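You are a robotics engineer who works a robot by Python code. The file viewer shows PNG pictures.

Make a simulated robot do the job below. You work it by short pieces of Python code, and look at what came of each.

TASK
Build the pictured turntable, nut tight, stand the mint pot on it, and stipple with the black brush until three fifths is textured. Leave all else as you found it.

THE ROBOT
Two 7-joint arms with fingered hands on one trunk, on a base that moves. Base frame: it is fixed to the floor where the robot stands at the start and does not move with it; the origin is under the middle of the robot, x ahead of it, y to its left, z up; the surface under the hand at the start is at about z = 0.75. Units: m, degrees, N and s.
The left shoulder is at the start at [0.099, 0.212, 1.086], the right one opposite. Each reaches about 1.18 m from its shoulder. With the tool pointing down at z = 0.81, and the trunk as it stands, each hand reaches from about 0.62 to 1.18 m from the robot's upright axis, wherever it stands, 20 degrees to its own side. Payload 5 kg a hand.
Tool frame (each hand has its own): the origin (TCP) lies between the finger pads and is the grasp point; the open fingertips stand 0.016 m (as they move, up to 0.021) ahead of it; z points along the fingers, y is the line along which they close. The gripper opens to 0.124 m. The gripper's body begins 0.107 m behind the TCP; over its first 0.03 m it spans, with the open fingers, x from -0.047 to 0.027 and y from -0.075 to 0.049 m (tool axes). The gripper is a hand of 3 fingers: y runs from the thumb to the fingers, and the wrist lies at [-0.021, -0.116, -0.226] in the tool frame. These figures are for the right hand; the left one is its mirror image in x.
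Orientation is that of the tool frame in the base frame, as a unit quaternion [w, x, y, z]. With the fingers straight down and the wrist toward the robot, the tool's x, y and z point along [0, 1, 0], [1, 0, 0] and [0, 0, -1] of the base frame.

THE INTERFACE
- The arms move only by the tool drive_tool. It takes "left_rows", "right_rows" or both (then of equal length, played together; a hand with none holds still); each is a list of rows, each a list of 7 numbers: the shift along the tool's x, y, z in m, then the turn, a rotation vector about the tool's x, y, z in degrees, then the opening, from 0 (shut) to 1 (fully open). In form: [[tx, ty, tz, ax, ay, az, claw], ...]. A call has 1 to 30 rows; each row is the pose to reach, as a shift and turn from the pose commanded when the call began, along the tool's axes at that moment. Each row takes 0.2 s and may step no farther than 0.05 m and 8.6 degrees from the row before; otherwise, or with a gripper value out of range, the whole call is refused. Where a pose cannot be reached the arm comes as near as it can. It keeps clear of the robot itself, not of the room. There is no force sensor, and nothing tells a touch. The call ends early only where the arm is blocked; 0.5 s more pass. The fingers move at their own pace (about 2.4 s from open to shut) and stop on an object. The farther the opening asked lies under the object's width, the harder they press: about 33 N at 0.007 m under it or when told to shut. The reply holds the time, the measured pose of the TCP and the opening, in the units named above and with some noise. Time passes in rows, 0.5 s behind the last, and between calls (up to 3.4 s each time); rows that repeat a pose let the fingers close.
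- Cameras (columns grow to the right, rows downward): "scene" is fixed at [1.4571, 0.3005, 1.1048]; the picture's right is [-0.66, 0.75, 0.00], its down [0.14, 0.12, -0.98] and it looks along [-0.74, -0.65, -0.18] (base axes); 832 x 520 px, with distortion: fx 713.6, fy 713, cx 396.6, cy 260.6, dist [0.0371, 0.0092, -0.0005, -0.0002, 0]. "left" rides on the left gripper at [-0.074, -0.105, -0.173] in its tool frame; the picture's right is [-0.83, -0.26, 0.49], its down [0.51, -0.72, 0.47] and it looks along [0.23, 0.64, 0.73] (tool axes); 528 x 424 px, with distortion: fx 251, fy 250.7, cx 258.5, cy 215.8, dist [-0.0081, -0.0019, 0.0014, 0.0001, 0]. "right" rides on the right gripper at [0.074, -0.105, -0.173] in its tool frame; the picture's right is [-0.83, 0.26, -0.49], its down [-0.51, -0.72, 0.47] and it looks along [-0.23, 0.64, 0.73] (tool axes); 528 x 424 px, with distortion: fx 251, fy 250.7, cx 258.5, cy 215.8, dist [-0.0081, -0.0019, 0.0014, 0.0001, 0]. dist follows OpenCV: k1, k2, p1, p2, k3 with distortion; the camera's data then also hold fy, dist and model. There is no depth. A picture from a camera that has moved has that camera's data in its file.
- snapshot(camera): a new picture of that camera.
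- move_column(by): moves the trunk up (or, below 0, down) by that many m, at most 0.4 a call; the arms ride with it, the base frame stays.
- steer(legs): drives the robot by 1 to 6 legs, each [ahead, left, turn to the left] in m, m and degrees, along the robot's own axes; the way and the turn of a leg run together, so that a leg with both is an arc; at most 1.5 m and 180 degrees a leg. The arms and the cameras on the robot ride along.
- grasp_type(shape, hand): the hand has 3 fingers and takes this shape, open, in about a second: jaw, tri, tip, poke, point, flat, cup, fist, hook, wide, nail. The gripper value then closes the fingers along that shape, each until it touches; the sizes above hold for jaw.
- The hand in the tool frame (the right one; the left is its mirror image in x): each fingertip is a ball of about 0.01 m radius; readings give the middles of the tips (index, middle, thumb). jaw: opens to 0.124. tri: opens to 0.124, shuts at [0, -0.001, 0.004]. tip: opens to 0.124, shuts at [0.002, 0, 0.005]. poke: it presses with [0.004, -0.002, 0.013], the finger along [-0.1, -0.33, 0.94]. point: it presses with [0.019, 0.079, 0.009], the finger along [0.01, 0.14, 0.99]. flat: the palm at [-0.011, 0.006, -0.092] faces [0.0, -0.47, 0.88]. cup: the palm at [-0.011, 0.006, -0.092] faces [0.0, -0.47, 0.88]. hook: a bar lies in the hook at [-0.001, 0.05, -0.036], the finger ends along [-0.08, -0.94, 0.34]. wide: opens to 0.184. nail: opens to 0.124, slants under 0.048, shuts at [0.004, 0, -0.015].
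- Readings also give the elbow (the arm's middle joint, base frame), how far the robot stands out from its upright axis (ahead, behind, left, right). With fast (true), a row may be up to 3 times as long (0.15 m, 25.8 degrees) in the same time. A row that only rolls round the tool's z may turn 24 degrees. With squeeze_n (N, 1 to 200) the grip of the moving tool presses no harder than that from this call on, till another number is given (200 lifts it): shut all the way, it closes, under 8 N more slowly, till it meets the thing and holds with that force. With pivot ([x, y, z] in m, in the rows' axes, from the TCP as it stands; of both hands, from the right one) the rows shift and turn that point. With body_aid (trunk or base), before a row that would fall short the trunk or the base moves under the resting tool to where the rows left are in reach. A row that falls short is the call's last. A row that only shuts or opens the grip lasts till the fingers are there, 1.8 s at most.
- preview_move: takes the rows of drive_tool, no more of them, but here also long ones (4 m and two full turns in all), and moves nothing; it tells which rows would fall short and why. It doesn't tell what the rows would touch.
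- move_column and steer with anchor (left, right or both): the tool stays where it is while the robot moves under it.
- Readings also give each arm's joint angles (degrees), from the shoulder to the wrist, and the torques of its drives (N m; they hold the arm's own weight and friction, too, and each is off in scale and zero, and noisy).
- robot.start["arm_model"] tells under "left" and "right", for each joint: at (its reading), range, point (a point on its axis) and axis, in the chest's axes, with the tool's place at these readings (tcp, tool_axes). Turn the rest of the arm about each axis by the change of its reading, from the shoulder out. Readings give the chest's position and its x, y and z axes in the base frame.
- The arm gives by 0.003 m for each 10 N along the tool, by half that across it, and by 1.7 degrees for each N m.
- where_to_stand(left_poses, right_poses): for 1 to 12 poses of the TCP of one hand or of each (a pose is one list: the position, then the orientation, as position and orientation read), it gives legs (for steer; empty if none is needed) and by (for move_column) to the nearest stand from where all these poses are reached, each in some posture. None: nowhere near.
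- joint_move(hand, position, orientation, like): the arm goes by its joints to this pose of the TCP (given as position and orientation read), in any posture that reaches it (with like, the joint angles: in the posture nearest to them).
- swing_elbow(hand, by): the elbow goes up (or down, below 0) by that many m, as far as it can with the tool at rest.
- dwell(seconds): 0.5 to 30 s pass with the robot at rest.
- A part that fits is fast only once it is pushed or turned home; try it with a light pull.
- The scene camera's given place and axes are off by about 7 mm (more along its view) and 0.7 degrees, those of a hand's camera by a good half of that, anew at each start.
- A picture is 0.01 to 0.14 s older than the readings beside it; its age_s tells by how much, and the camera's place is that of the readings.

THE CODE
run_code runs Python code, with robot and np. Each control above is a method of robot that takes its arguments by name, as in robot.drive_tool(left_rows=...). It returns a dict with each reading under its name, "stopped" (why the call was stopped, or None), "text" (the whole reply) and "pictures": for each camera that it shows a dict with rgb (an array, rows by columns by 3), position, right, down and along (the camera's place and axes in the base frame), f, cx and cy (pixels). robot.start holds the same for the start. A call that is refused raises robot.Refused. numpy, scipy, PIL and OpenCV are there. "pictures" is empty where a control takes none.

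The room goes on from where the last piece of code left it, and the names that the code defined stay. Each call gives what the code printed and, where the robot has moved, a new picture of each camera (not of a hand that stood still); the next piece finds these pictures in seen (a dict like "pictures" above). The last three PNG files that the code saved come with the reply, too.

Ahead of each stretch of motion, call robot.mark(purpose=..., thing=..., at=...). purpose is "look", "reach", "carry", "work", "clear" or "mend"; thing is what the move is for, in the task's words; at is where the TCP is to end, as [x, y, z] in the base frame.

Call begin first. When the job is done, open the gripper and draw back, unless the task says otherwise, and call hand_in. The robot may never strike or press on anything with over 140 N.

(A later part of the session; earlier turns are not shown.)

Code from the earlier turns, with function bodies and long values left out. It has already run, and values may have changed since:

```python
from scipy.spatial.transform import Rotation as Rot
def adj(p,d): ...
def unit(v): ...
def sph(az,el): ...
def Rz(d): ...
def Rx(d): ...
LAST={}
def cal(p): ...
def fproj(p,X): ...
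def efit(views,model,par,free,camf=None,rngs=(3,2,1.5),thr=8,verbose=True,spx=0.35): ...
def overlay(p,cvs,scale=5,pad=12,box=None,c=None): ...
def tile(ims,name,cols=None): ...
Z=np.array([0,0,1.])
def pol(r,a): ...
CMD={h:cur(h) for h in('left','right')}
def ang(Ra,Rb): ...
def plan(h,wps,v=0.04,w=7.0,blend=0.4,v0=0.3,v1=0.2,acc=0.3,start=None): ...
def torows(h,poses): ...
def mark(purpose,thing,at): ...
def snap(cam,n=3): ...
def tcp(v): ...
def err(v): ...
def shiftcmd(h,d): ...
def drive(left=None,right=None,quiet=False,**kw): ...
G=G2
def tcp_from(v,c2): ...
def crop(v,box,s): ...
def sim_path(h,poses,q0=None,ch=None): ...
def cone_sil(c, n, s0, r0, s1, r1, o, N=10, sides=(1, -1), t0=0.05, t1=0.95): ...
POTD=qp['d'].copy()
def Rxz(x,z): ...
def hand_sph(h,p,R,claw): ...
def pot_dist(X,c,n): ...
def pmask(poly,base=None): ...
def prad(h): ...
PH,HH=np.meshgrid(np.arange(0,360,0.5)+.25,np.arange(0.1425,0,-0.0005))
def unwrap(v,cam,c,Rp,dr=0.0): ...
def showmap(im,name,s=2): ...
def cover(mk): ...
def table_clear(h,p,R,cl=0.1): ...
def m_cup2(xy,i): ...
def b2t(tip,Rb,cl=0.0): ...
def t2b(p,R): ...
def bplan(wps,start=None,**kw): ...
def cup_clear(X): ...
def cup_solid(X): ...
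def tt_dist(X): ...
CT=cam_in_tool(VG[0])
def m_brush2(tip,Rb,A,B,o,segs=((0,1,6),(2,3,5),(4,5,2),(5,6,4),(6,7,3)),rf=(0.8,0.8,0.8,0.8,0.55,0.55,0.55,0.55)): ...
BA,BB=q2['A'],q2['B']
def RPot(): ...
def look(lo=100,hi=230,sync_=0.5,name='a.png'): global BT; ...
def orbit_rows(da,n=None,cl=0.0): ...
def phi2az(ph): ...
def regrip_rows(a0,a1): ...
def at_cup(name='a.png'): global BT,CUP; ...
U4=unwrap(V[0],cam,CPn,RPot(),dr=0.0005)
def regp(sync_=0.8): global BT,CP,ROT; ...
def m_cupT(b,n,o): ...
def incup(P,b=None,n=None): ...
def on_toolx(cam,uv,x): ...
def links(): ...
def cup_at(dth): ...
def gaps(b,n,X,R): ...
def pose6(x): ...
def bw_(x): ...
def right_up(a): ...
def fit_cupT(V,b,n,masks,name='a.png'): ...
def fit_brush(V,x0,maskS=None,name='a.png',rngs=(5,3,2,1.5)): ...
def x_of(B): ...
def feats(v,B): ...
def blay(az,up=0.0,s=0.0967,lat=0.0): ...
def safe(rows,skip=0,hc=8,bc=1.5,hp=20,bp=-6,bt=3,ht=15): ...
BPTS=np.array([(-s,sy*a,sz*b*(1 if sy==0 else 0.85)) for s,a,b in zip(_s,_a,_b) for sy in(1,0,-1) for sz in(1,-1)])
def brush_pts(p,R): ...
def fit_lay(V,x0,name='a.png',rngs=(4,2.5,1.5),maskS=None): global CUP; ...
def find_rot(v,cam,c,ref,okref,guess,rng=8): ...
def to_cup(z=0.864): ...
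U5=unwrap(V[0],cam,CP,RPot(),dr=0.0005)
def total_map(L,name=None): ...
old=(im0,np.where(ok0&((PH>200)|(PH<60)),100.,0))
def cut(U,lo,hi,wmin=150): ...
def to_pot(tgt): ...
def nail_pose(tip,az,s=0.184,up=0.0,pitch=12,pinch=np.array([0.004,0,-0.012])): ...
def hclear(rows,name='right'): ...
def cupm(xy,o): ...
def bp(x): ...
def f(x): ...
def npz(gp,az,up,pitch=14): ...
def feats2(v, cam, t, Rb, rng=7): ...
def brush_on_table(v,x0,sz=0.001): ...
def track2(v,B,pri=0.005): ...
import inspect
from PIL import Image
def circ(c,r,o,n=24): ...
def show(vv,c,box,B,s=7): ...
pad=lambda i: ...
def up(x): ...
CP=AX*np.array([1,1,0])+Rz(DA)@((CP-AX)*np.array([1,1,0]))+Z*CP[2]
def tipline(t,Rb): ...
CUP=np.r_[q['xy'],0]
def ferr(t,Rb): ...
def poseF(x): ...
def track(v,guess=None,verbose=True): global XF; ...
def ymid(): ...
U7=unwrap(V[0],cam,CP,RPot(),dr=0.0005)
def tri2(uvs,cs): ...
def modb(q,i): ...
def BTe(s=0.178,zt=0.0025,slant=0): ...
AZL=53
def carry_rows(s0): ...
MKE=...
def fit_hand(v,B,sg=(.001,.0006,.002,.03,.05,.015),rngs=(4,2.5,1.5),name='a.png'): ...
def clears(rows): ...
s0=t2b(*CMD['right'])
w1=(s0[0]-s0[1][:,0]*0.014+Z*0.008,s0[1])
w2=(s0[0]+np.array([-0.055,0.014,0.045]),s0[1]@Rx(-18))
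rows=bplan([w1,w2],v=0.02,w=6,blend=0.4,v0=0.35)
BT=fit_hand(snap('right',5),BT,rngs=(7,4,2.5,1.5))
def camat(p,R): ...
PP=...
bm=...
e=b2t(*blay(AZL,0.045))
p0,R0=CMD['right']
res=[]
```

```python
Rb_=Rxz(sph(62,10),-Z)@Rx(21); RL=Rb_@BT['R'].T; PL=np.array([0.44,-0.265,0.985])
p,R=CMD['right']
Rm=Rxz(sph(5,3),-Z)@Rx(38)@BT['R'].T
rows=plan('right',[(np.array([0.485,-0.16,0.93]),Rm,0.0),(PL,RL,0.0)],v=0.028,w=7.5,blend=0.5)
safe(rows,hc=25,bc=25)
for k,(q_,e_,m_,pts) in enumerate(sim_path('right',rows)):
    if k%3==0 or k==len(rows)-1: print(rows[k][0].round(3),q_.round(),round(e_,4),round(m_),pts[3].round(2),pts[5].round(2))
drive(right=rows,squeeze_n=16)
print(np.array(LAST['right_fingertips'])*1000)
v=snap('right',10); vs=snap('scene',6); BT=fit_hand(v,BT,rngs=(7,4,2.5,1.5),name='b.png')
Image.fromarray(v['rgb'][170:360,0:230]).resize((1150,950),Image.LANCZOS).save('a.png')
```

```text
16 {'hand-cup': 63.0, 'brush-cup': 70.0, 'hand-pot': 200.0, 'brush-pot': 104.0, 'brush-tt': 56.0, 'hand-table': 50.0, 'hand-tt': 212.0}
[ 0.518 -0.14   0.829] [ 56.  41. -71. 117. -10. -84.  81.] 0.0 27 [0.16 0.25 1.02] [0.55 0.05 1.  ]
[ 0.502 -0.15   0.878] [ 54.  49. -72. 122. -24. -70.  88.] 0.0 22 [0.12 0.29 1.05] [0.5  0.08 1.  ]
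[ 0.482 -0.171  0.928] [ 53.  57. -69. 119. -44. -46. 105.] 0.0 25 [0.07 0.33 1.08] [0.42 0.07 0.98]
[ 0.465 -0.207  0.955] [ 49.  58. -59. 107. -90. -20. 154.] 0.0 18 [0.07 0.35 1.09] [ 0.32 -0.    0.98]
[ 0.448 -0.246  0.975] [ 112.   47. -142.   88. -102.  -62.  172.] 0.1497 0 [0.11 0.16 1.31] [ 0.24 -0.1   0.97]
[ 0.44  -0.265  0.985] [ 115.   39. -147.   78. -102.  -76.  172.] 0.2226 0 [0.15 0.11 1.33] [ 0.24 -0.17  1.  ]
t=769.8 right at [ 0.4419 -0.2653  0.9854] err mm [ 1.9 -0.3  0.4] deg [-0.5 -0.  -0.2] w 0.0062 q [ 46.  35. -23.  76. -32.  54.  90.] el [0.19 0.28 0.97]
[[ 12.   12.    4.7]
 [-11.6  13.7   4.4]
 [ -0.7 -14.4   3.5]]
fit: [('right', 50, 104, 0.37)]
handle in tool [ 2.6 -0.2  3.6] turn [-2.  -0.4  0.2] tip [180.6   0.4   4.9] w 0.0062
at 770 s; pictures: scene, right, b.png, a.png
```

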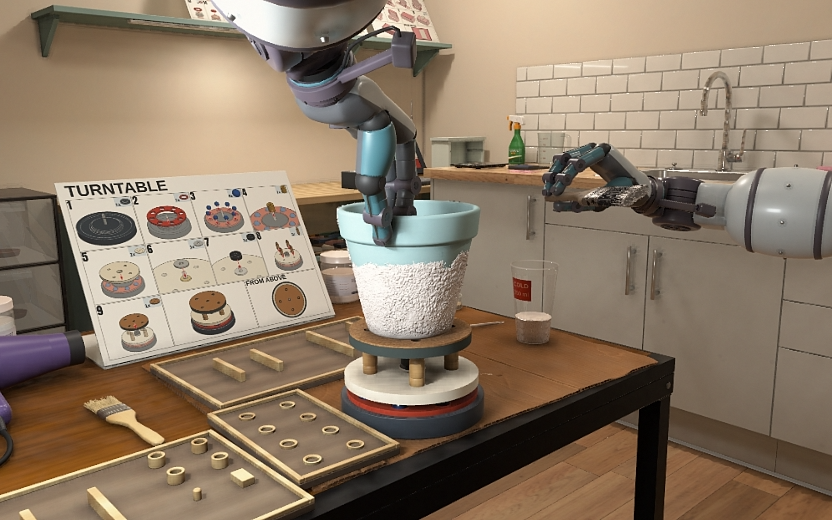

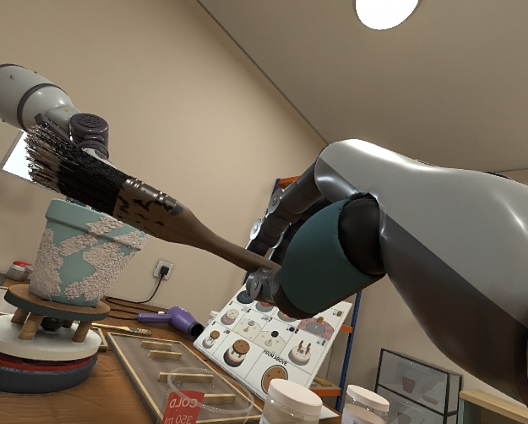

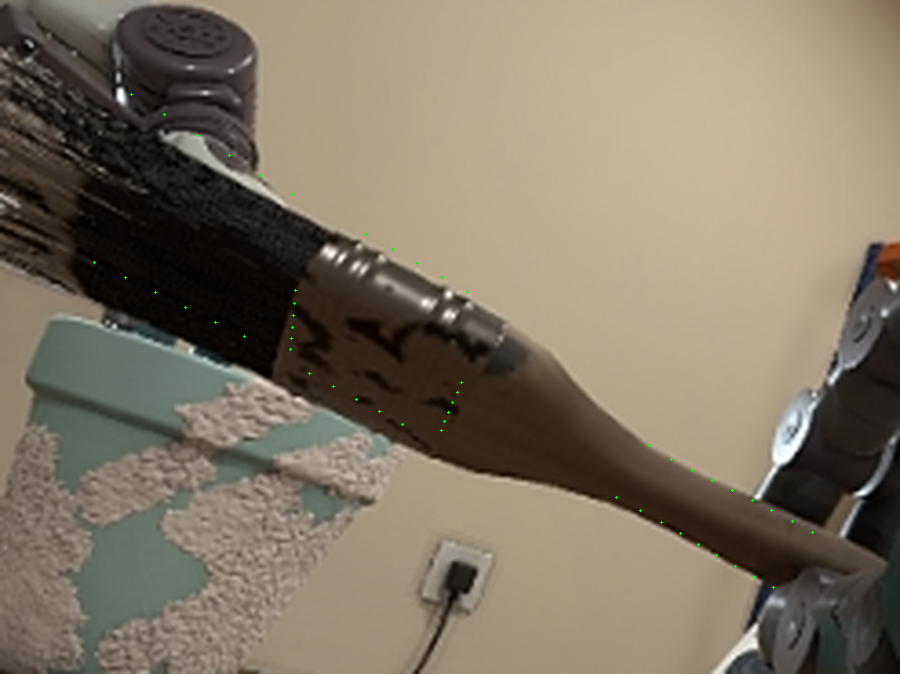

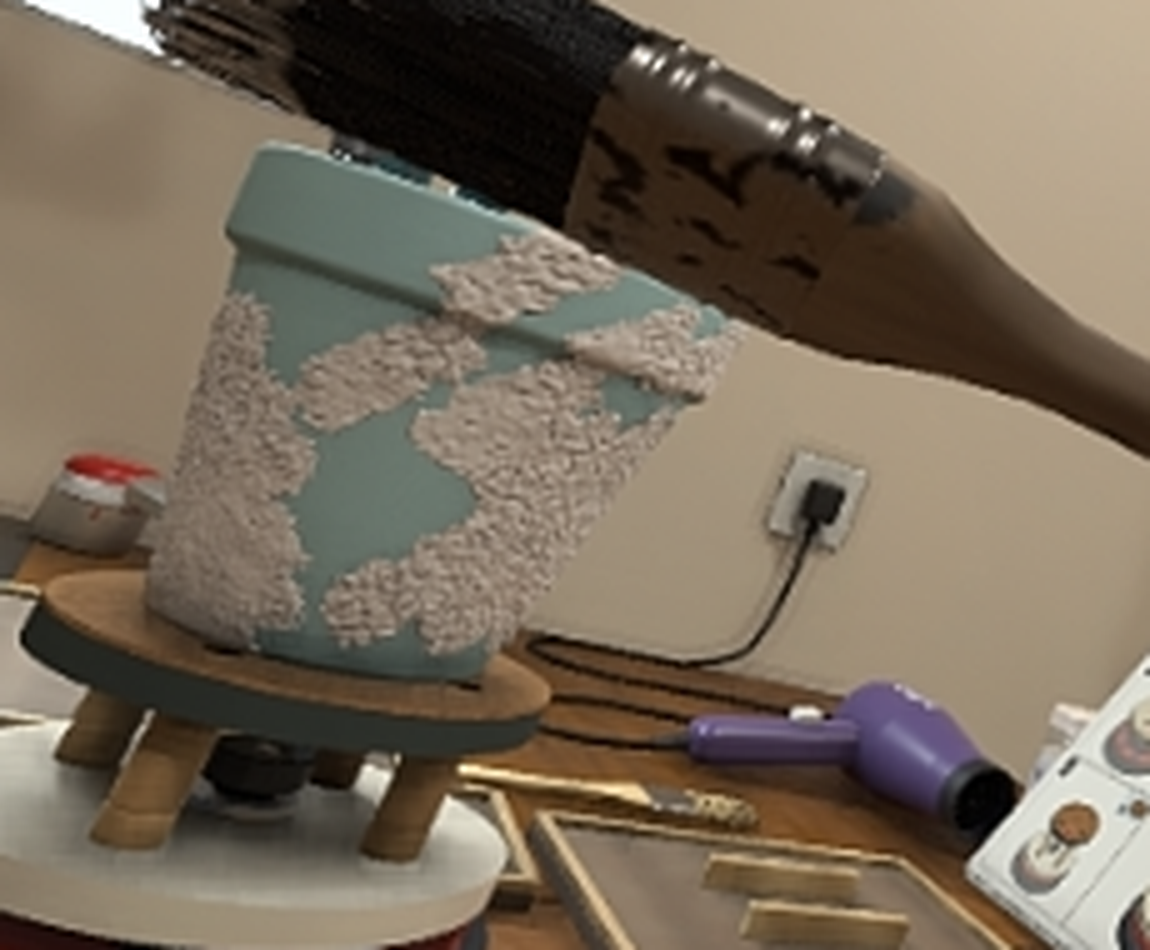

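```python
v['mask']=pmask([[(20,115),(60,108),(190,190),(250,240),(250,200),(330,130),(528,160),(528,424),(240,330),(240,285),(150,237),(125,226),(100,214),(62,200),(25,185)]])
c0=cal(v)
def mdp(q,i):
    o=c0['position']; B=np.r_[CP[:2],0]
    return [('c',np.r_[0.8254,-0.2455,0.8594],Z,G['corkd'][0],(70,250),40),('c',np.r_[0.8254,-0.2455,0.8056],Z,0.082,(80,240),30),('c',CP,Z,float(prad(0.141)),(80,170),16),('l',np.r_[CP[:2],CP[2]-0.028],np.r_[CP[:2],CP[2]-0.004],float(prad(0.128)),5)]
qq2=efit([v],mdp,dict(dv=np.zeros(6)),dict(dv=[.002]*3+[.002]*3),camf=lambda q,i:adj(c0,q['dv']),rngs=(3,2,1.5),thr=5); cam8=qq2['_cams'][0]; print(qq2['dv'])
Image.fromarray(overlay(v,mdp(0,0),800,pad=15,c=cam8)).save('b.png')
ROT=124.7
U8=unwrap(v,cam8,CP,RPot(),dr=0.0005)
im=np.where((U8[1]>0)[...,None],U8[0],0).astype(np.uint8); im7=np.where((U7[1]>0)[...,None],U7[0],0).astype(np.uint8)
Image.fromarray(np.vstack([showmap(im,None,2),showmap(im7,None,2)])).save('a.png')
```

```text
fit: [('right', 72, 96, 0.29)]
[ 0.0015  0.0003  0.0007  0.0002  0.0009 -0.0004]
at 770 s; pictures: b.png, a.png
```

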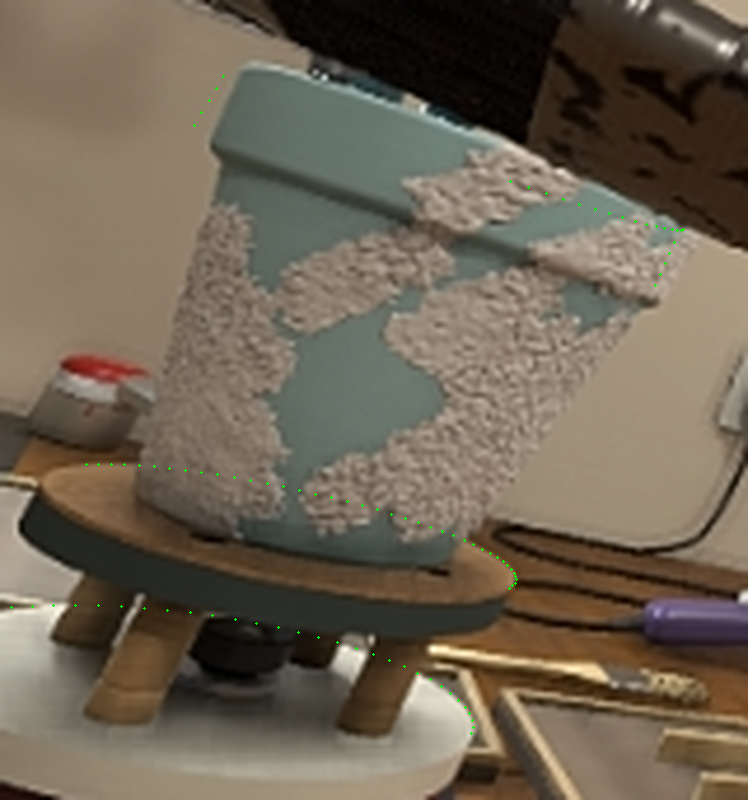

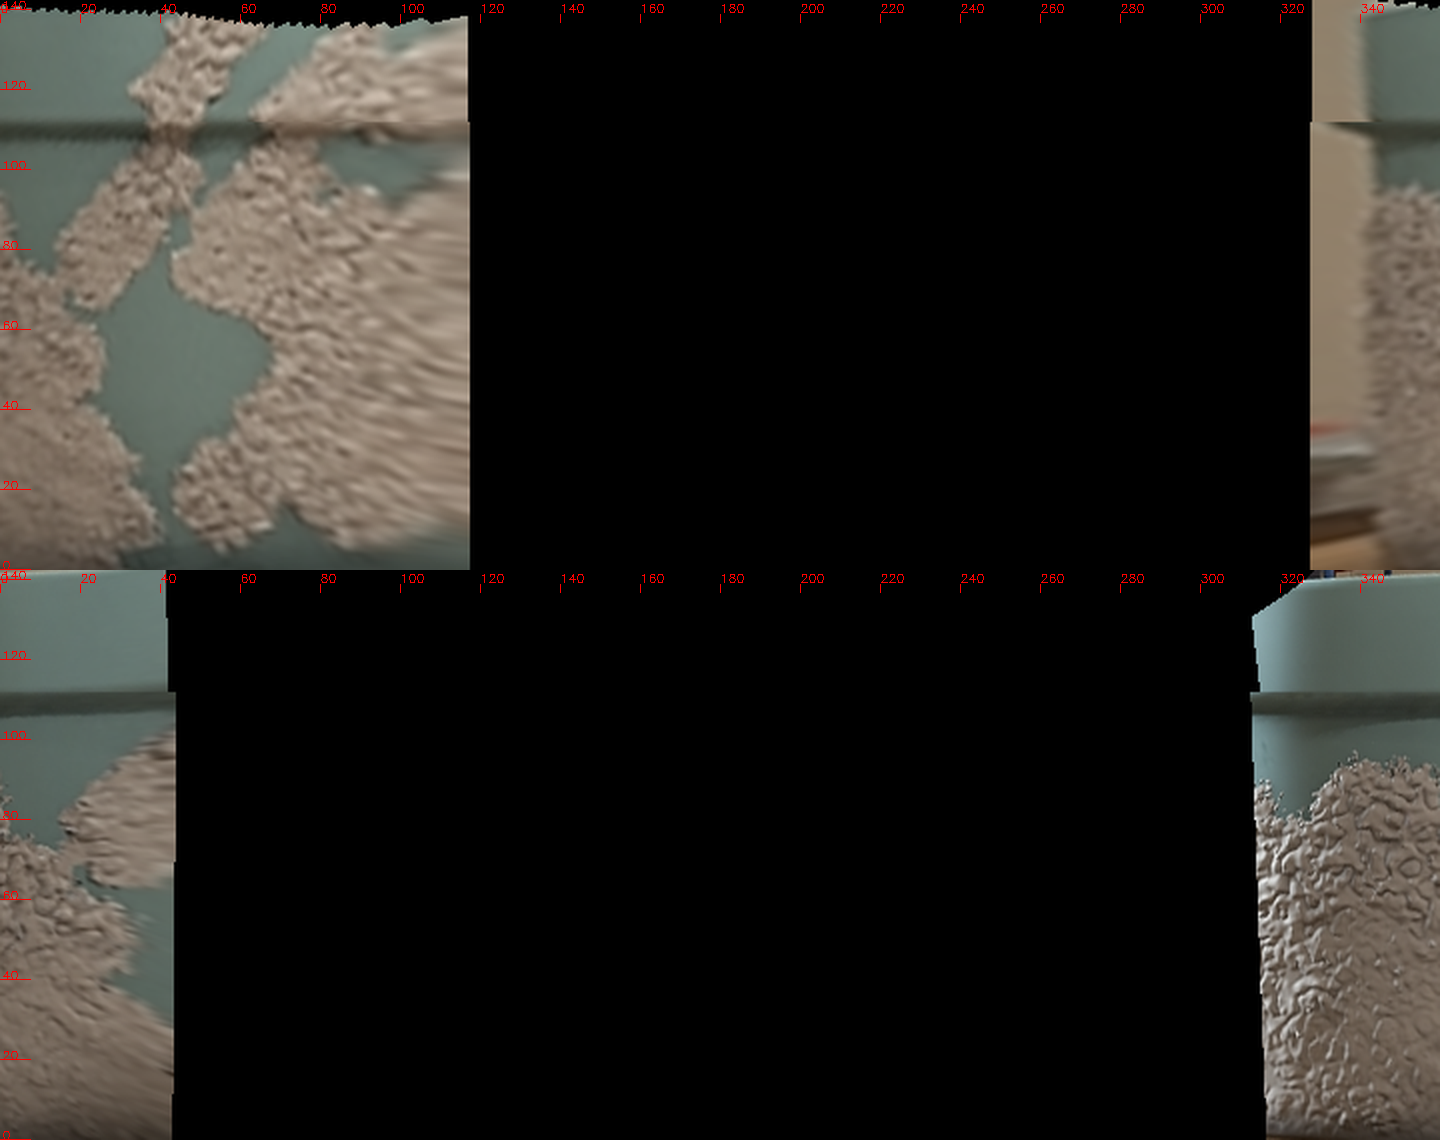

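```python
o=c0['position']
def mdp(q,i):
    c=q['c']; return cone_sil(np.r_[c[:2],CP[2]-POTD[5]],Z,0.115,float(prad(0.115)),0.138,float(prad(0.138)),o,6)+cone_sil(np.r_[c[:2],CP[2]-POTD[5]],Z,0.01,float(prad(0.01))+0.001,0.10,float(prad(0.10))+0.001,o,10)
qq2=efit([v],mdp,dict(c=CP[:2]+np.array([0,-0.004])),dict(c=[.004,.004]),camf=lambda q,i:cam8,rngs=(4,3,2,1.5),thr=5); print(qq2['c'],CP)
Image.fromarray(overlay(v,mdp(qq2,0),700,pad=15,c=cam8)).save('b.png')
C8=np.r_[qq2['c'],CP[2]]
U8=unwrap(v,cam8,C8,RPot(),dr=0.0005)
U8c=(U8[0],np.where((PH>2)&(PH<96)&(U8[1]>0),5000,0))
im,mk,ok=total_map([old,cut(U4,135,206,110),cut(U5,90,140,100),U8c],'a.png')
```

```text
fit: [('right', 54, 64, 0.28)]
[ 0.8346 -0.2472] [ 0.8332 -0.242   1.0057]
textured (wall, body) (np.float64(0.686), np.float64(0.791)) unseen (np.float64(0.012), np.float64(0.01))
at 770 s; pictures: b.png, a.png
```

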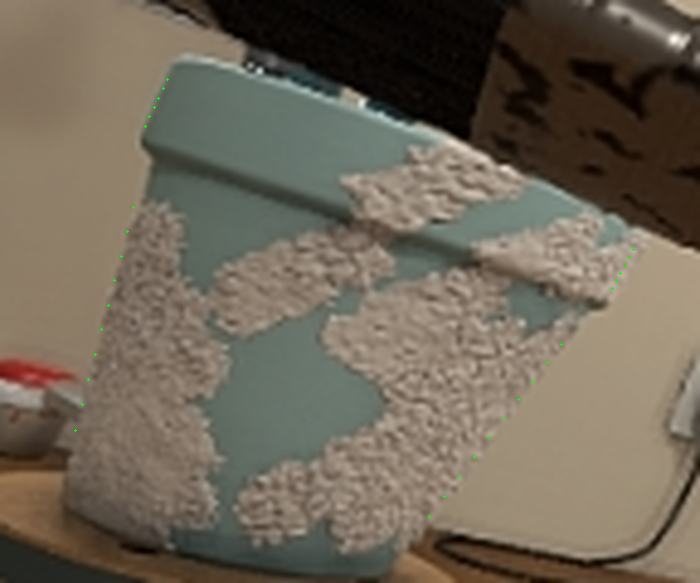

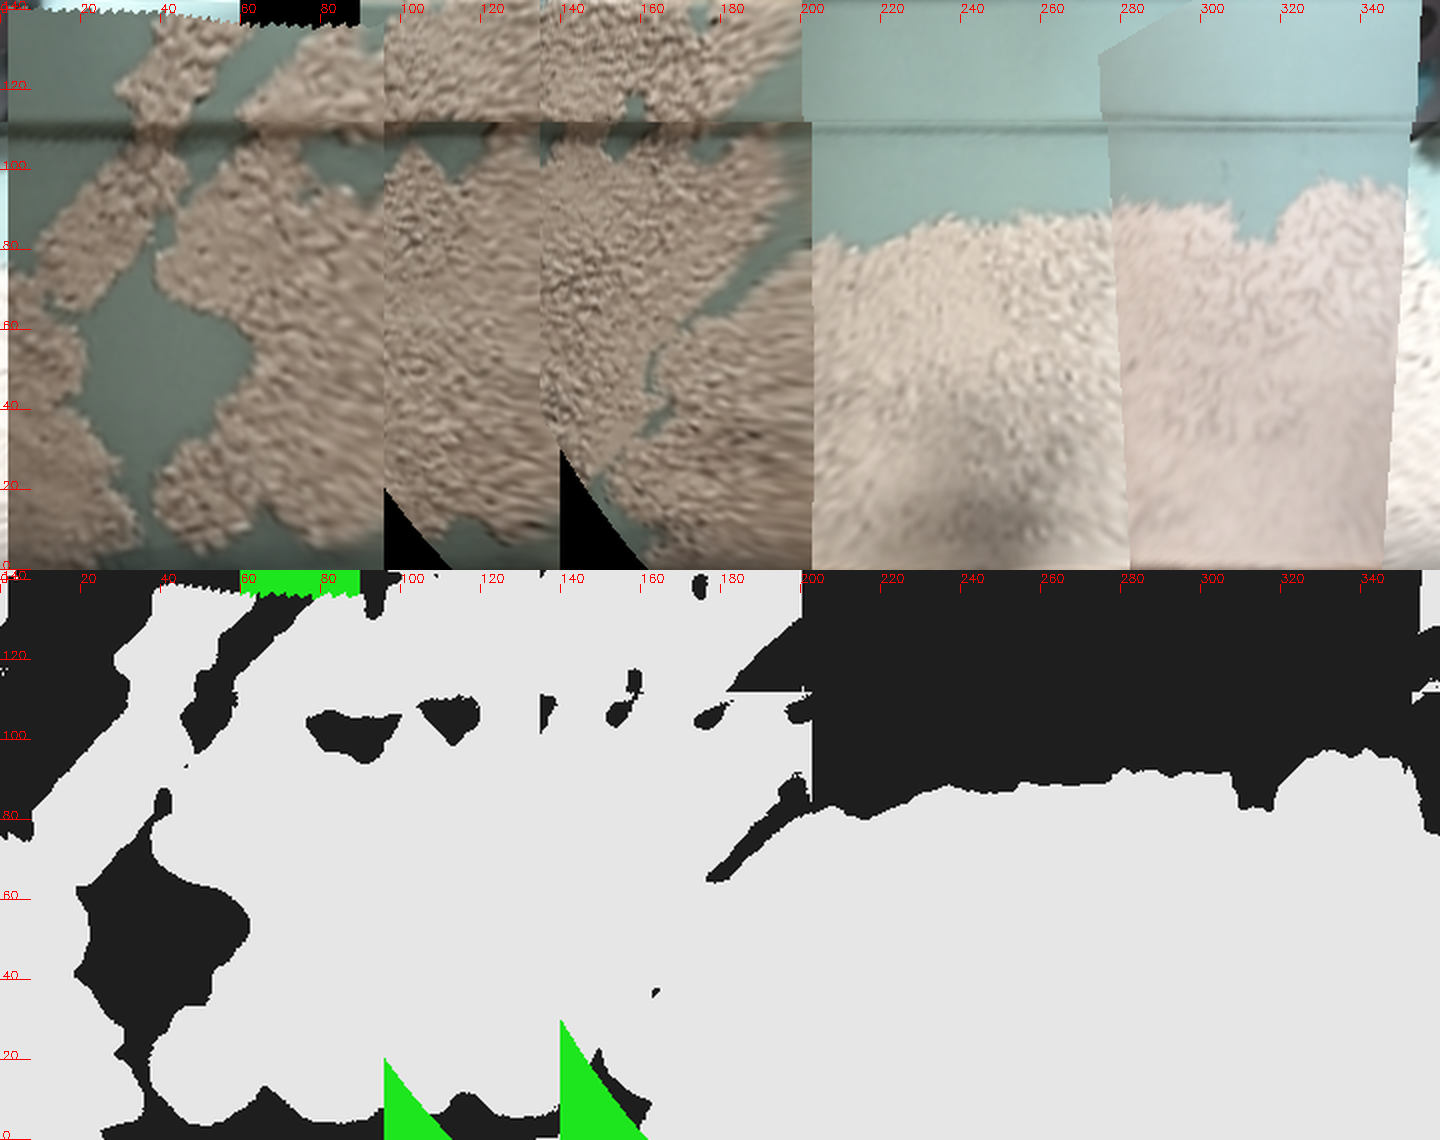

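```python
f=im.astype(float); rg=(f[...,0]-f[...,1])/(f.sum(-1)/3+1)
for th in(-0.045,0.0,0.03,0.06):
    m=np.where((PH>2)&(PH<200),rg>th,rg>-0.045)&ok&~((PH>350)&(HH>0.1)); print(th,cover(m))
print('paste/mint levels',np.median(rg[(PH>70)&(PH<90)&(HH>.03)&(HH<.07)]),np.median(rg[(PH>28)&(PH<45)&(HH>.04)&(HH<.06)]))
Xh,Rh=tcp(v); cs=cal(vs); v['mask']=MKE; cc=dict(CT); cc['rgb']=v['rgb']
def mdh(t_,R_,o): return m_brush2(t_,R_,BA,BB,o)+[('l',t_+R_@np.array([-s_,-0.014,0.0074]),t_+R_@np.array([-s_,0.014,0.0074]),0.0,6) for s_ in(0.0572,0.0915)]
def psE(x): Rr=Rot.from_rotvec(x[3:]).as_matrix()@Rx(90); return np.array([0.001,0,0.003])+x[:3]+Rr[:,0]*0.178,Rr
ims=[]
for pv,yw in((-3,0),(0,-3),(-2,-2)):
    q=efit([v],lambda q,i:mdh(*psE(q['x']),CT['position']),dict(x=np.r_[0,0,0,np.radians([-1,pv,yw])]),dict(x=[.001,.0007,.002,.04,.05,.04]),camf=lambda q,i:cc,rngs=(4,2.5,1.5),thr=5)
    print((q['x'][:3]*1000).round(1),np.degrees(q['x'][3:]).round(1),np.degrees(q['_sd']['x'][3:]).round(1))
t_,R_=psE(q['x']); XE=q['x'].copy()
tile([overlay(v,mdh(t_,R_,CT['position']),780,pad=25,c=cc),overlay(vs,m_brush2(Xh+Rh@t_,Rh@R_,BA,BB,cs['position']),780,pad=25,c=cs)],'a.png')
```

```text
-0.045 (np.float64(0.684), np.float64(0.791))
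0.0 (np.float64(0.666), np.float64(0.771))
0.03 (np.float64(0.655), np.float64(0.76))
0.06 (np.float64(0.639), np.float64(0.745))
paste/mint levels 0.12 -0.11676646706586827
fit: [('right', 72, 104, 0.26)]
[-0.6  0.  -1.2] [ 5.  -3.5 -0.6] [0.9 0.9 0.6]
fit: [('right', 88, 104, 0.28)]
[ 0.1  0.  -1. ] [ 1.2  1.5 -3.7] [0.6 0.6 0.4]
fit: [('right', 84, 104, 0.26)]
[ 0.1 -0.1 -1.2] [ 1.5  1.3 -3.6] [0.6 0.6 0.4]
at 770 s; pictures: a.png
```

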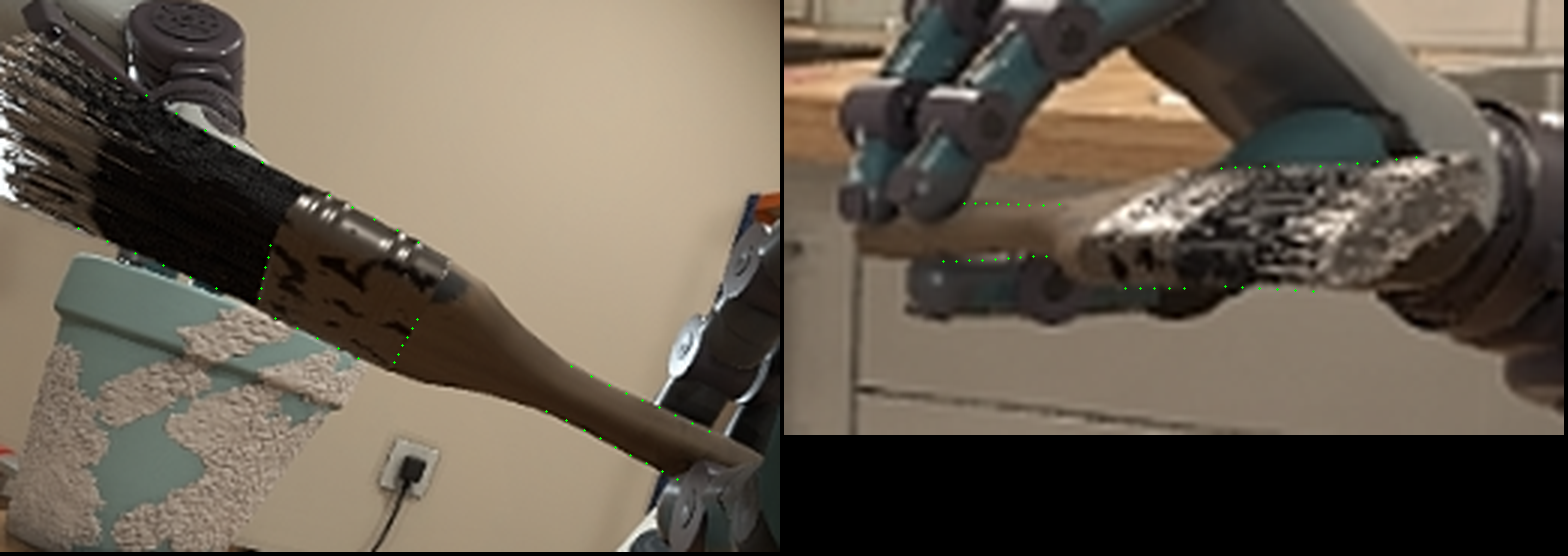

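```python
BT=dict(t=t_,R=R_)
X8,R8=tcp_from(v,cam8); print('true-cmd',((X8-CMD['right'][0])*1000).round(1), ((Xh-CMD['right'][0])*1000).round(1))
shiftcmd('right',0.7*(Xh-CMD['right'][0]))
rows=bplan([blay(AZL,0.05),blay(AZL,0.014)],v=0.022,w=6.5,blend=0.4)
safe(rows,hc=12,bc=9)
print(robot.preview_move(right_rows=torows('right',rows+[b2t(*blay(AZL,-0.002))]))['text'][:60])
pl,Rl=CMD['left']
L=[(pl,Rl,0.08),(pl,Rl,0.16),(pl,Rl,0.24)]+plan('left',[(pl+Z*0.075,Rl,0.3)],v=0.022,start=(pl,Rl,0.24))
print(len(rows),len(L),robot.preview_move(left_rows=torows('left',L))['text'][:200]); print(Rl.round(2),np.array(LAST['left_fingertips'])*1000)
```

```text
true-cmd [ 1.  -1.2  0.7] [1.7 0.4 0.2]
10 {'hand-cup': 29.0, 'brush-cup': 15.0, 'hand-pot': 286.0, 'brush-pot': 201.0, 'brush-tt': 198.0, 'hand-table': 43.0, 'hand-tt': 317.0}
every row is in reach
right fingertips at the last pose, as 
10 10 every row is in reach
left fingertips at the last pose, as now bent (base frame): [[0.886, -0.207, 1.063], [0.895, -0.23, 1.063], [0.909, -0.213, 1.062]]
[[ 0.34 -0.93 -0.13]
 [-0.94 -0.34 -0.05]
 [-0.    0.14 -0.99]] [[-13.4   8.6   4.4]
 [ 13.1   7.9   4. ]
 [ -0.9 -10.1   1.6]]
at 770 s; pictures: scene
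```

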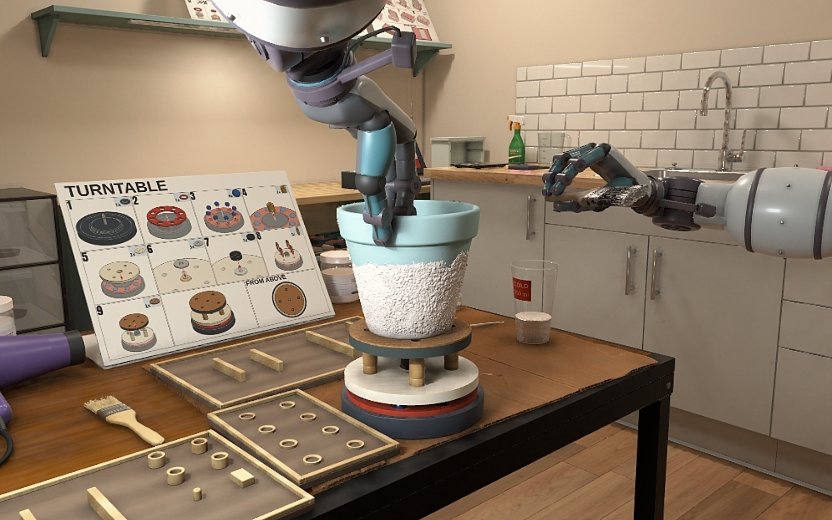

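```python
mark('carry','black brush',b2t(*blay(AZL))[0])
drive(right=rows,left=L)
V=[snap('right',6),snap('scene',8)]; C=[cal(x) for x in V]; err(V[0]); print(np.array(LAST['right_fingertips'])*1000)
def fit_layE(V,x0,name='a.png',rngs=(4,2.5,1.5)):
    C=[cal(x) for x in V]; V[0]['mask']=MKE
    def hand(q): return tcp_from(V[0],adj(C[0],q['dv'][0]))
    def bw_(q): X,R=hand(q); t,Rr=psE(q['x']); return X+R@t,R@Rr
    def mod(q,i):
        o=C[i]['position']; cv=(mdh(*bw_(q),o) if i==0 else m_brush2(*bw_(q),BA,BB,o))+m_cup2(q['xy'],0)[1:2]+cone_sil(np.r_[q['xy'],0.7545],Z,0,0.0255,0.036,0.029,o,5)
        return cv
    q=efit(V,mod,dict(x=x0,xy=CUP[:2],dv=np.zeros((2,6))),dict(x=[.001,.0007,.002,.03,.03,.03],xy=.0008,dv=[[.0015]*3+[.001]*3,[.0003]*6]),camf=lambda q,i:adj(C[i],q['dv'][i]),rngs=rngs,thr=5)
    t,Rb=bw_(q); x=q['x']; X,R=hand(q); w=np.r_[q['xy'],0]-t; w[2]=0; u=unit(np.r_[Rb[:2,0],0])
    print('cup',q['xy'].round(4),'in hand',(x[:3]*1000).round(1),np.degrees(x[3:]).round(1),'| az',round(np.degrees(np.arctan2(Rb[1,0],Rb[0,0])),1),'el',round(np.degrees(np.arcsin(Rb[2,0])),1),'roll',round(np.degrees(np.arcsin(Rb[2,1])),1),'s of cup',round(-w@u,4),'lat',round(-w@np.cross(Z,u),4),'height at s=.06,.135 over rest',[round(((t-Rb[:,0]*s_)[2]-(0.8903-0.0339*s_))*1000,1) for s_ in(.06,.135)],'true-cmd',((X-CMD['right'][0])*1000).round(1))
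    tile([overlay(v_,mod(q,i),780,pad=20,c=c) for i,(v_,c) in enumerate(zip(V,q['_cams']))],name); q['hand']=(X,R); q['brush']=(t,Rb); return q
q=fit_layE(V,XE)
```

```text
t=772.4 left at [ 0.8989 -0.2166  1.0652] err mm [ 1.   0.6 -0.5] deg [-0.2 -0.  -0.1] w 0.036 q [105.  65. -90. 100. -64.  50. 137.] el [1.29 0.18 1.3 ]
t=772.4 right at [ 0.4281 -0.3494  0.8994] err mm [ 0.9 -0.4  1.2] deg [-0.  -0.2 -0. ] w 0.0067 q [ 56.  14. -10.  32. -24.  81.  61.] el [0.33 0.17 0.97]
right tcp [ 0.4284 -0.3499  0.8997] - cmd mm [ 1.2 -0.9  1.5] deg [-0.14 -0.16  0.03]
[[ 12.   12.    4.7]
 [-11.8  12.2   4.7]
 [ -0.6 -14.8   2.8]]
fit: [('right', 96, 138, 0.26), ('scene', 100, 114, 0.21)]
cup [ 0.478  -0.2848] in hand [ 0.  -0.1 -0.7] [ 0.3  2.7 -3.6] | az 54.4 el 1.8 roll 1.4 s of cup 0.0987 lat 0.0004 height at s=.06,.135 over rest [np.float64(15.4), np.float64(15.6)] true-cmd [1.8 0.7 1.6]
at 772 s; pictures: scene, right, left, a.png
```

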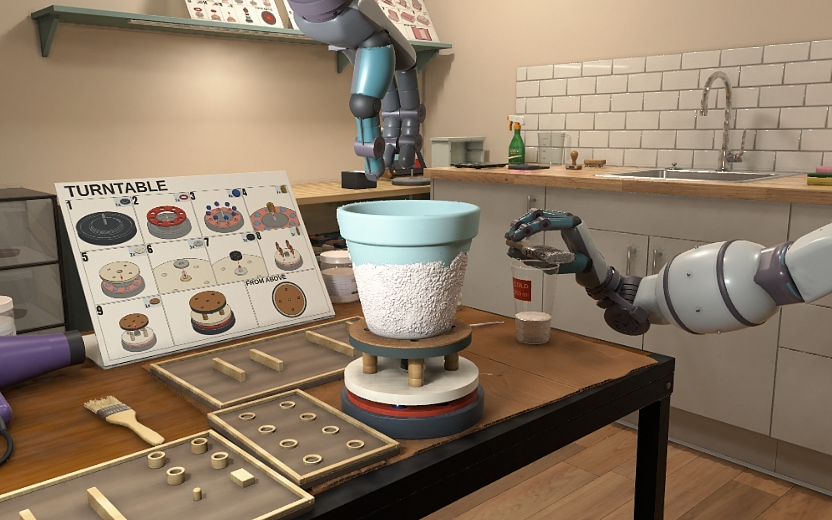

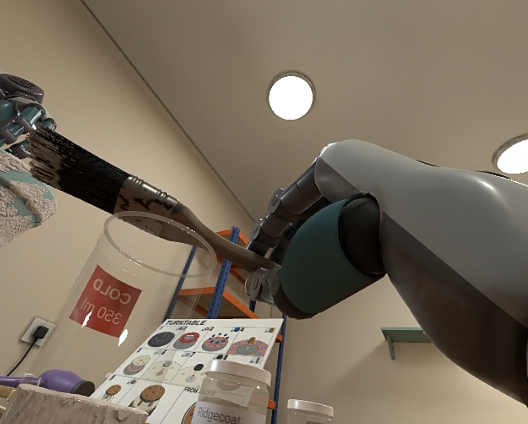

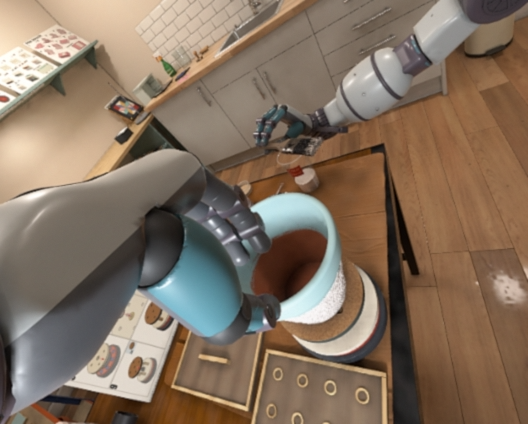

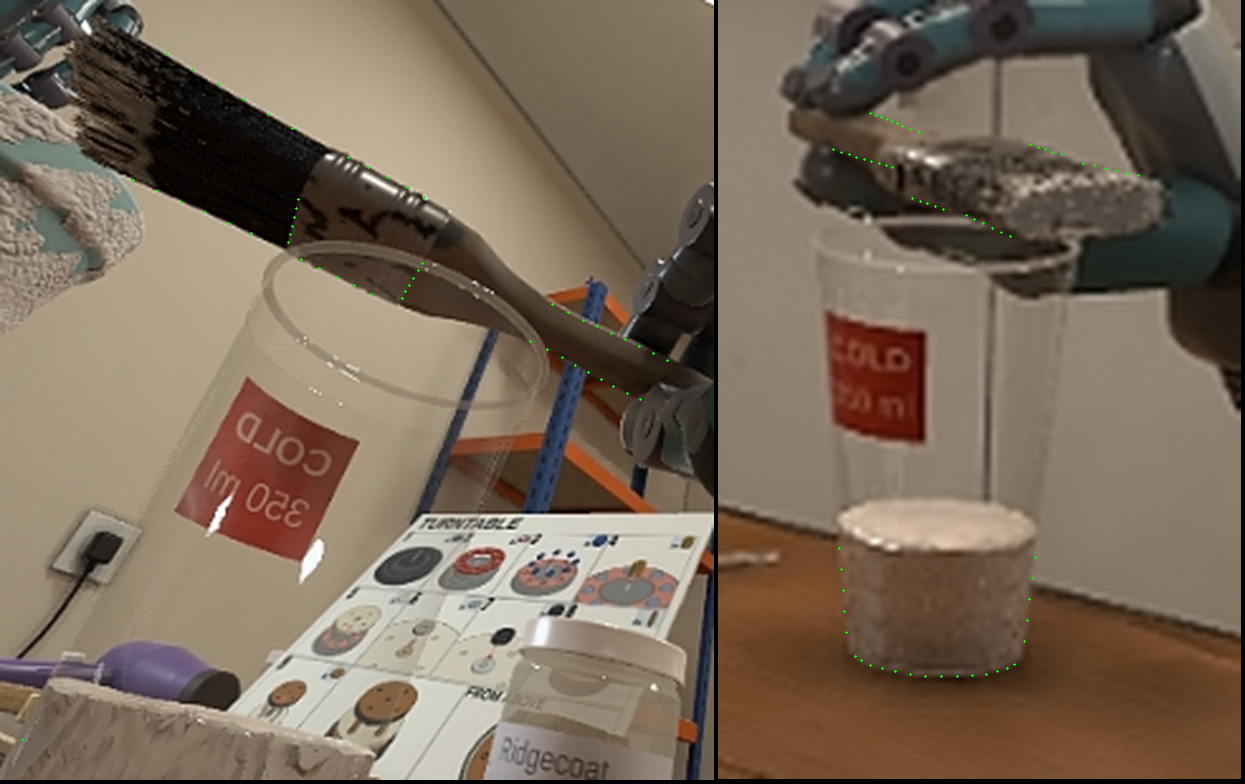

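```python
exec(inspect.getsource(fit_layE).replace("m_cup2(q['xy'],0)[1:2]","m_cup2(q['xy'],0)[1:]"))
q=fit_layE(V,q['x'])
```

```text
fit: [('right', 119, 178, 0.22), ('scene', 136, 154, 0.27)]
cup [ 0.4782 -0.2847] in hand [ 0.  -0.1 -0.4] [ 0.1  2.9 -3.6] | az 54.6 el 1.8 roll 1.6 s of cup 0.0977 lat 0.0002 height at s=.06,.135 over rest [np.float64(15.6), np.float64(15.7)] true-cmd [ 1.6 -0.2  1.8]
at 772 s; pictures: a.png
```

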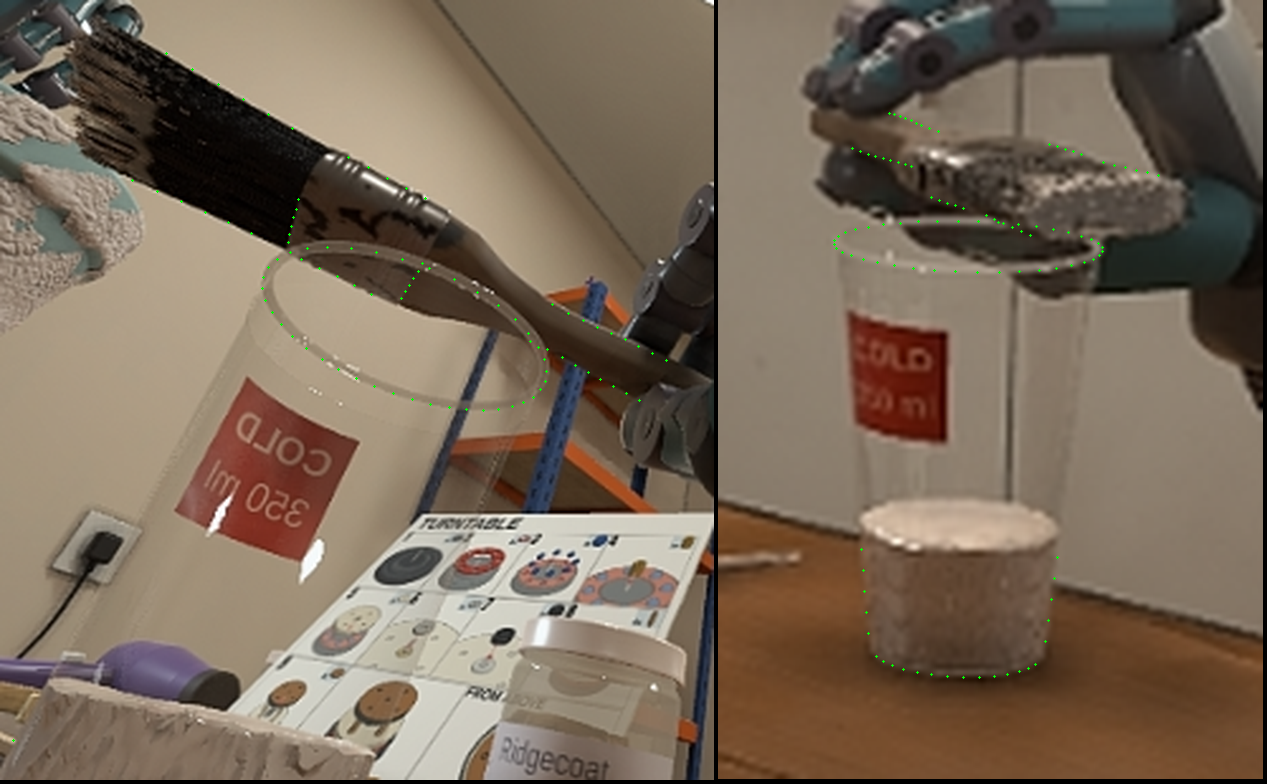

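```python
BT=dict(zip('tR',psE(q['x']))); XE=q['x'].copy(); shiftcmd('right',q['hand'][0]-CMD['right'][0])
s0=t2b(*CMD['right']); tb,Rb=q['brush']
goal=(s0[0]-Z*0.0152-s0[1][:,0]*0.0005,s0[1]@Rx(-1.2))
rows=bplan([goal],v=0.007,w=3); print(clears(rows)); assert 'every row' in robot.preview_move(right_rows=torows('right',rows))['text']
drive(right=rows)
V=[snap('right',6),snap('scene',8)]
q=fit_layE(V,XE,rngs=(3,2,1.5))
```

```text
{'hand-cup': np.float64(28.0), 'brush-cup': np.float64(2.0), 'hand-pot': np.float64(322.0), 'brush-pot': np.float64(210.0), 'brush-tt': np.float64(198.0), 'hand-table': np.float64(32.0), 'hand-tt': np.float64(313.0)}
t=773.8 right at [ 0.4282 -0.3506  0.8844] err mm [-0.4 -1.  -0.3] deg [-0.3  0.1  0.1] w 0.0067 q [ 61.  12. -10.  20. -24.  88.  58.] el [0.34 0.14 0.99]
fit: [('right', 126, 178, 0.21), ('scene', 135, 154, 0.4)]
cup [ 0.4781 -0.2847] in hand [ 0.   0.3 -0.3] [-0.7  3.1 -3.5] | az 54.6 el 1.8 roll 3.6 s of cup 0.0977 lat 0.0001 height at s=.06,.135 over rest [np.float64(-0.1), np.float64(0.2)] true-cmd [ 0.2  0.5 -0.7]
at 774 s; pictures: scene, right, a.png
```

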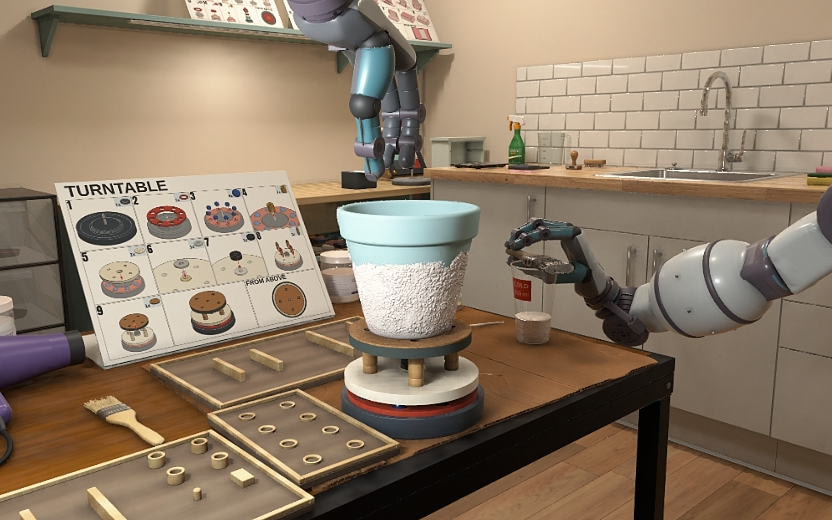

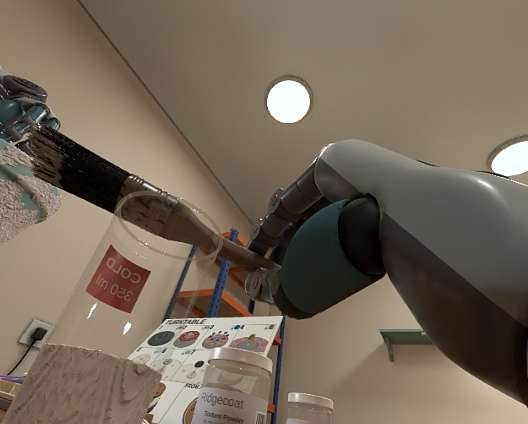

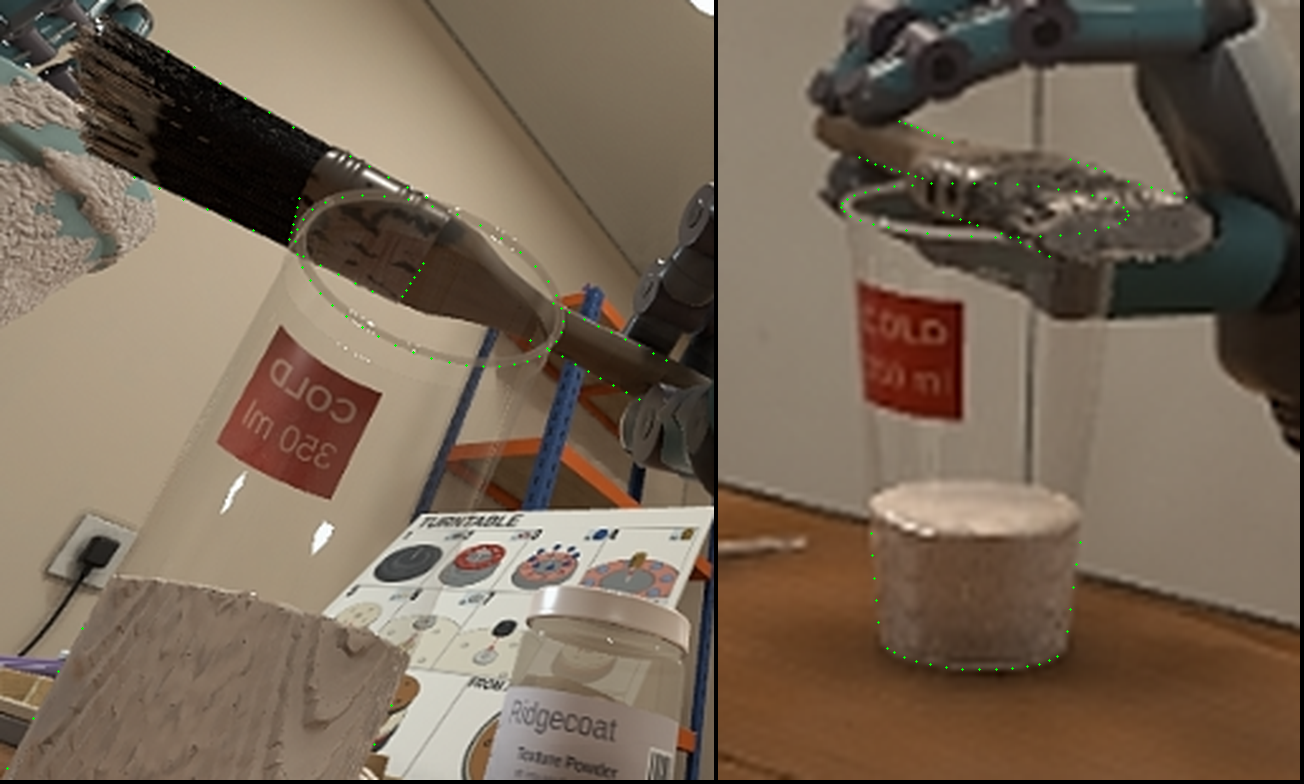

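```python
tb,Rb=q['brush']; Bw=tb+BPTS@Rb.T
p,R=CMD['right']; zt=R[:,2]
rows=[(p,R,c) for c in(0.1,0.16,0.23,0.31)]
Re=Rxz(sph(38,0),-Z)@Rx(25)@Rx(90).T
rows+=plan('right',[(p-zt*0.055,R,0.42),(np.array([0.345,-0.19,0.975]),Re,0.6)],v=0.026,w=6,blend=0.45,start=rows[-1])
print(hclear(rows))
cb=[round(1000*min((np.linalg.norm(Bw-x_,axis=1).min()-r_) for x_,r_ in zip(*hand_sph('right',*r)))) for r in rows]; print(cb)
pl,Rl=CMD['left']
L=plan('left',[(pl+np.array([0.015,0.05,0.04]),Rl,0.45),(np.array([0.95,-0.04,1.12]),Rz(20)@Rl,0.6)],v=0.022,w=5)
L=L+[L[-1]]*(len(rows)-len(L)); print(len(rows),len(L))
tx=robot.preview_move(right_rows=torows('right',rows),left_rows=torows('left',L))['text']; print(tx)
```

```text
[[ 29.  30.  30.  30.  33.  34.  41.  47.  54.  65.  83. 103. 122. 134. 139.]
 [326. 325. 325. 324. 329. 338. 352. 358. 359. 360. 362. 365. 369. 371. 372.]
 [313. 312. 310. 309. 313. 322. 336. 347. 356. 366. 378. 388. 396. 401. 403.]
 [ 32.  32.  32.  32.  37.  48.  65.  83. 102. 120. 135. 151. 164. 172. 176.]]
[0, 4, 8, 13, 15, 20, 36, 53, 71, 85, 99, 118, 135, 146, 151]
15 15
every row is in reach
left fingertips at the last pose, as now bent (base frame): [[0.921, -0.047, 1.119], [0.937, -0.066, 1.119], [0.973, -0.021, 1.113]]
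right fingertips at the last pose, as now bent (base frame): [[0.36, -0.19, 0.983], [0.341, -0.204, 0.983], [0.342, -0.187, 0.96]]
at 774 s; pictures: scene
```

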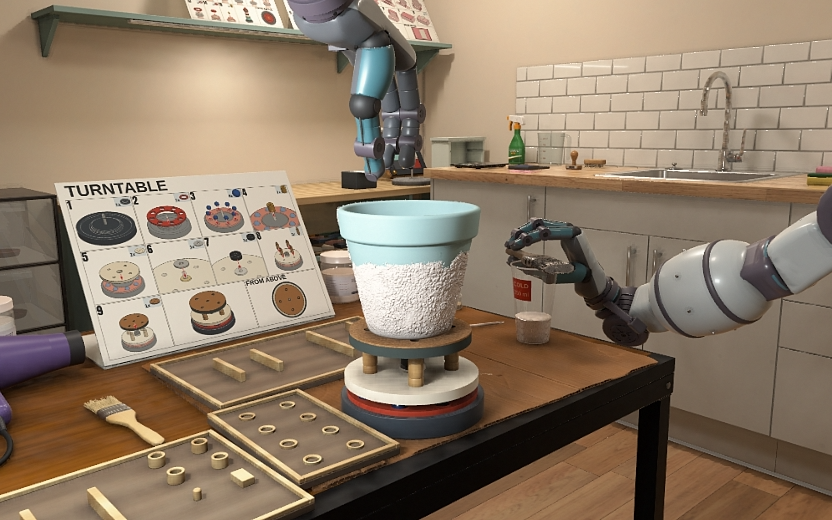

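```python
mark('clear','black brush',rows[-1][0])
drive(right=rows[:4],squeeze_n=20)
V=[snap('right',5),snap('scene',6)]
tile([crop(V[0],(0,100,330,340),2.4),crop(V[1],(480,210,620,350),4)],'a.png')
```

```text
t=776.6 right at [ 0.428  -0.3506  0.8847] err mm [-0.6 -1.  -0. ] deg [-0.2 -0.  -0.1] w 0.0364 q [ 61.  13. -10.  21. -24.  88.  58.] el [0.35 0.14 0.99]
at 777 s; pictures: scene, right, a.png
```

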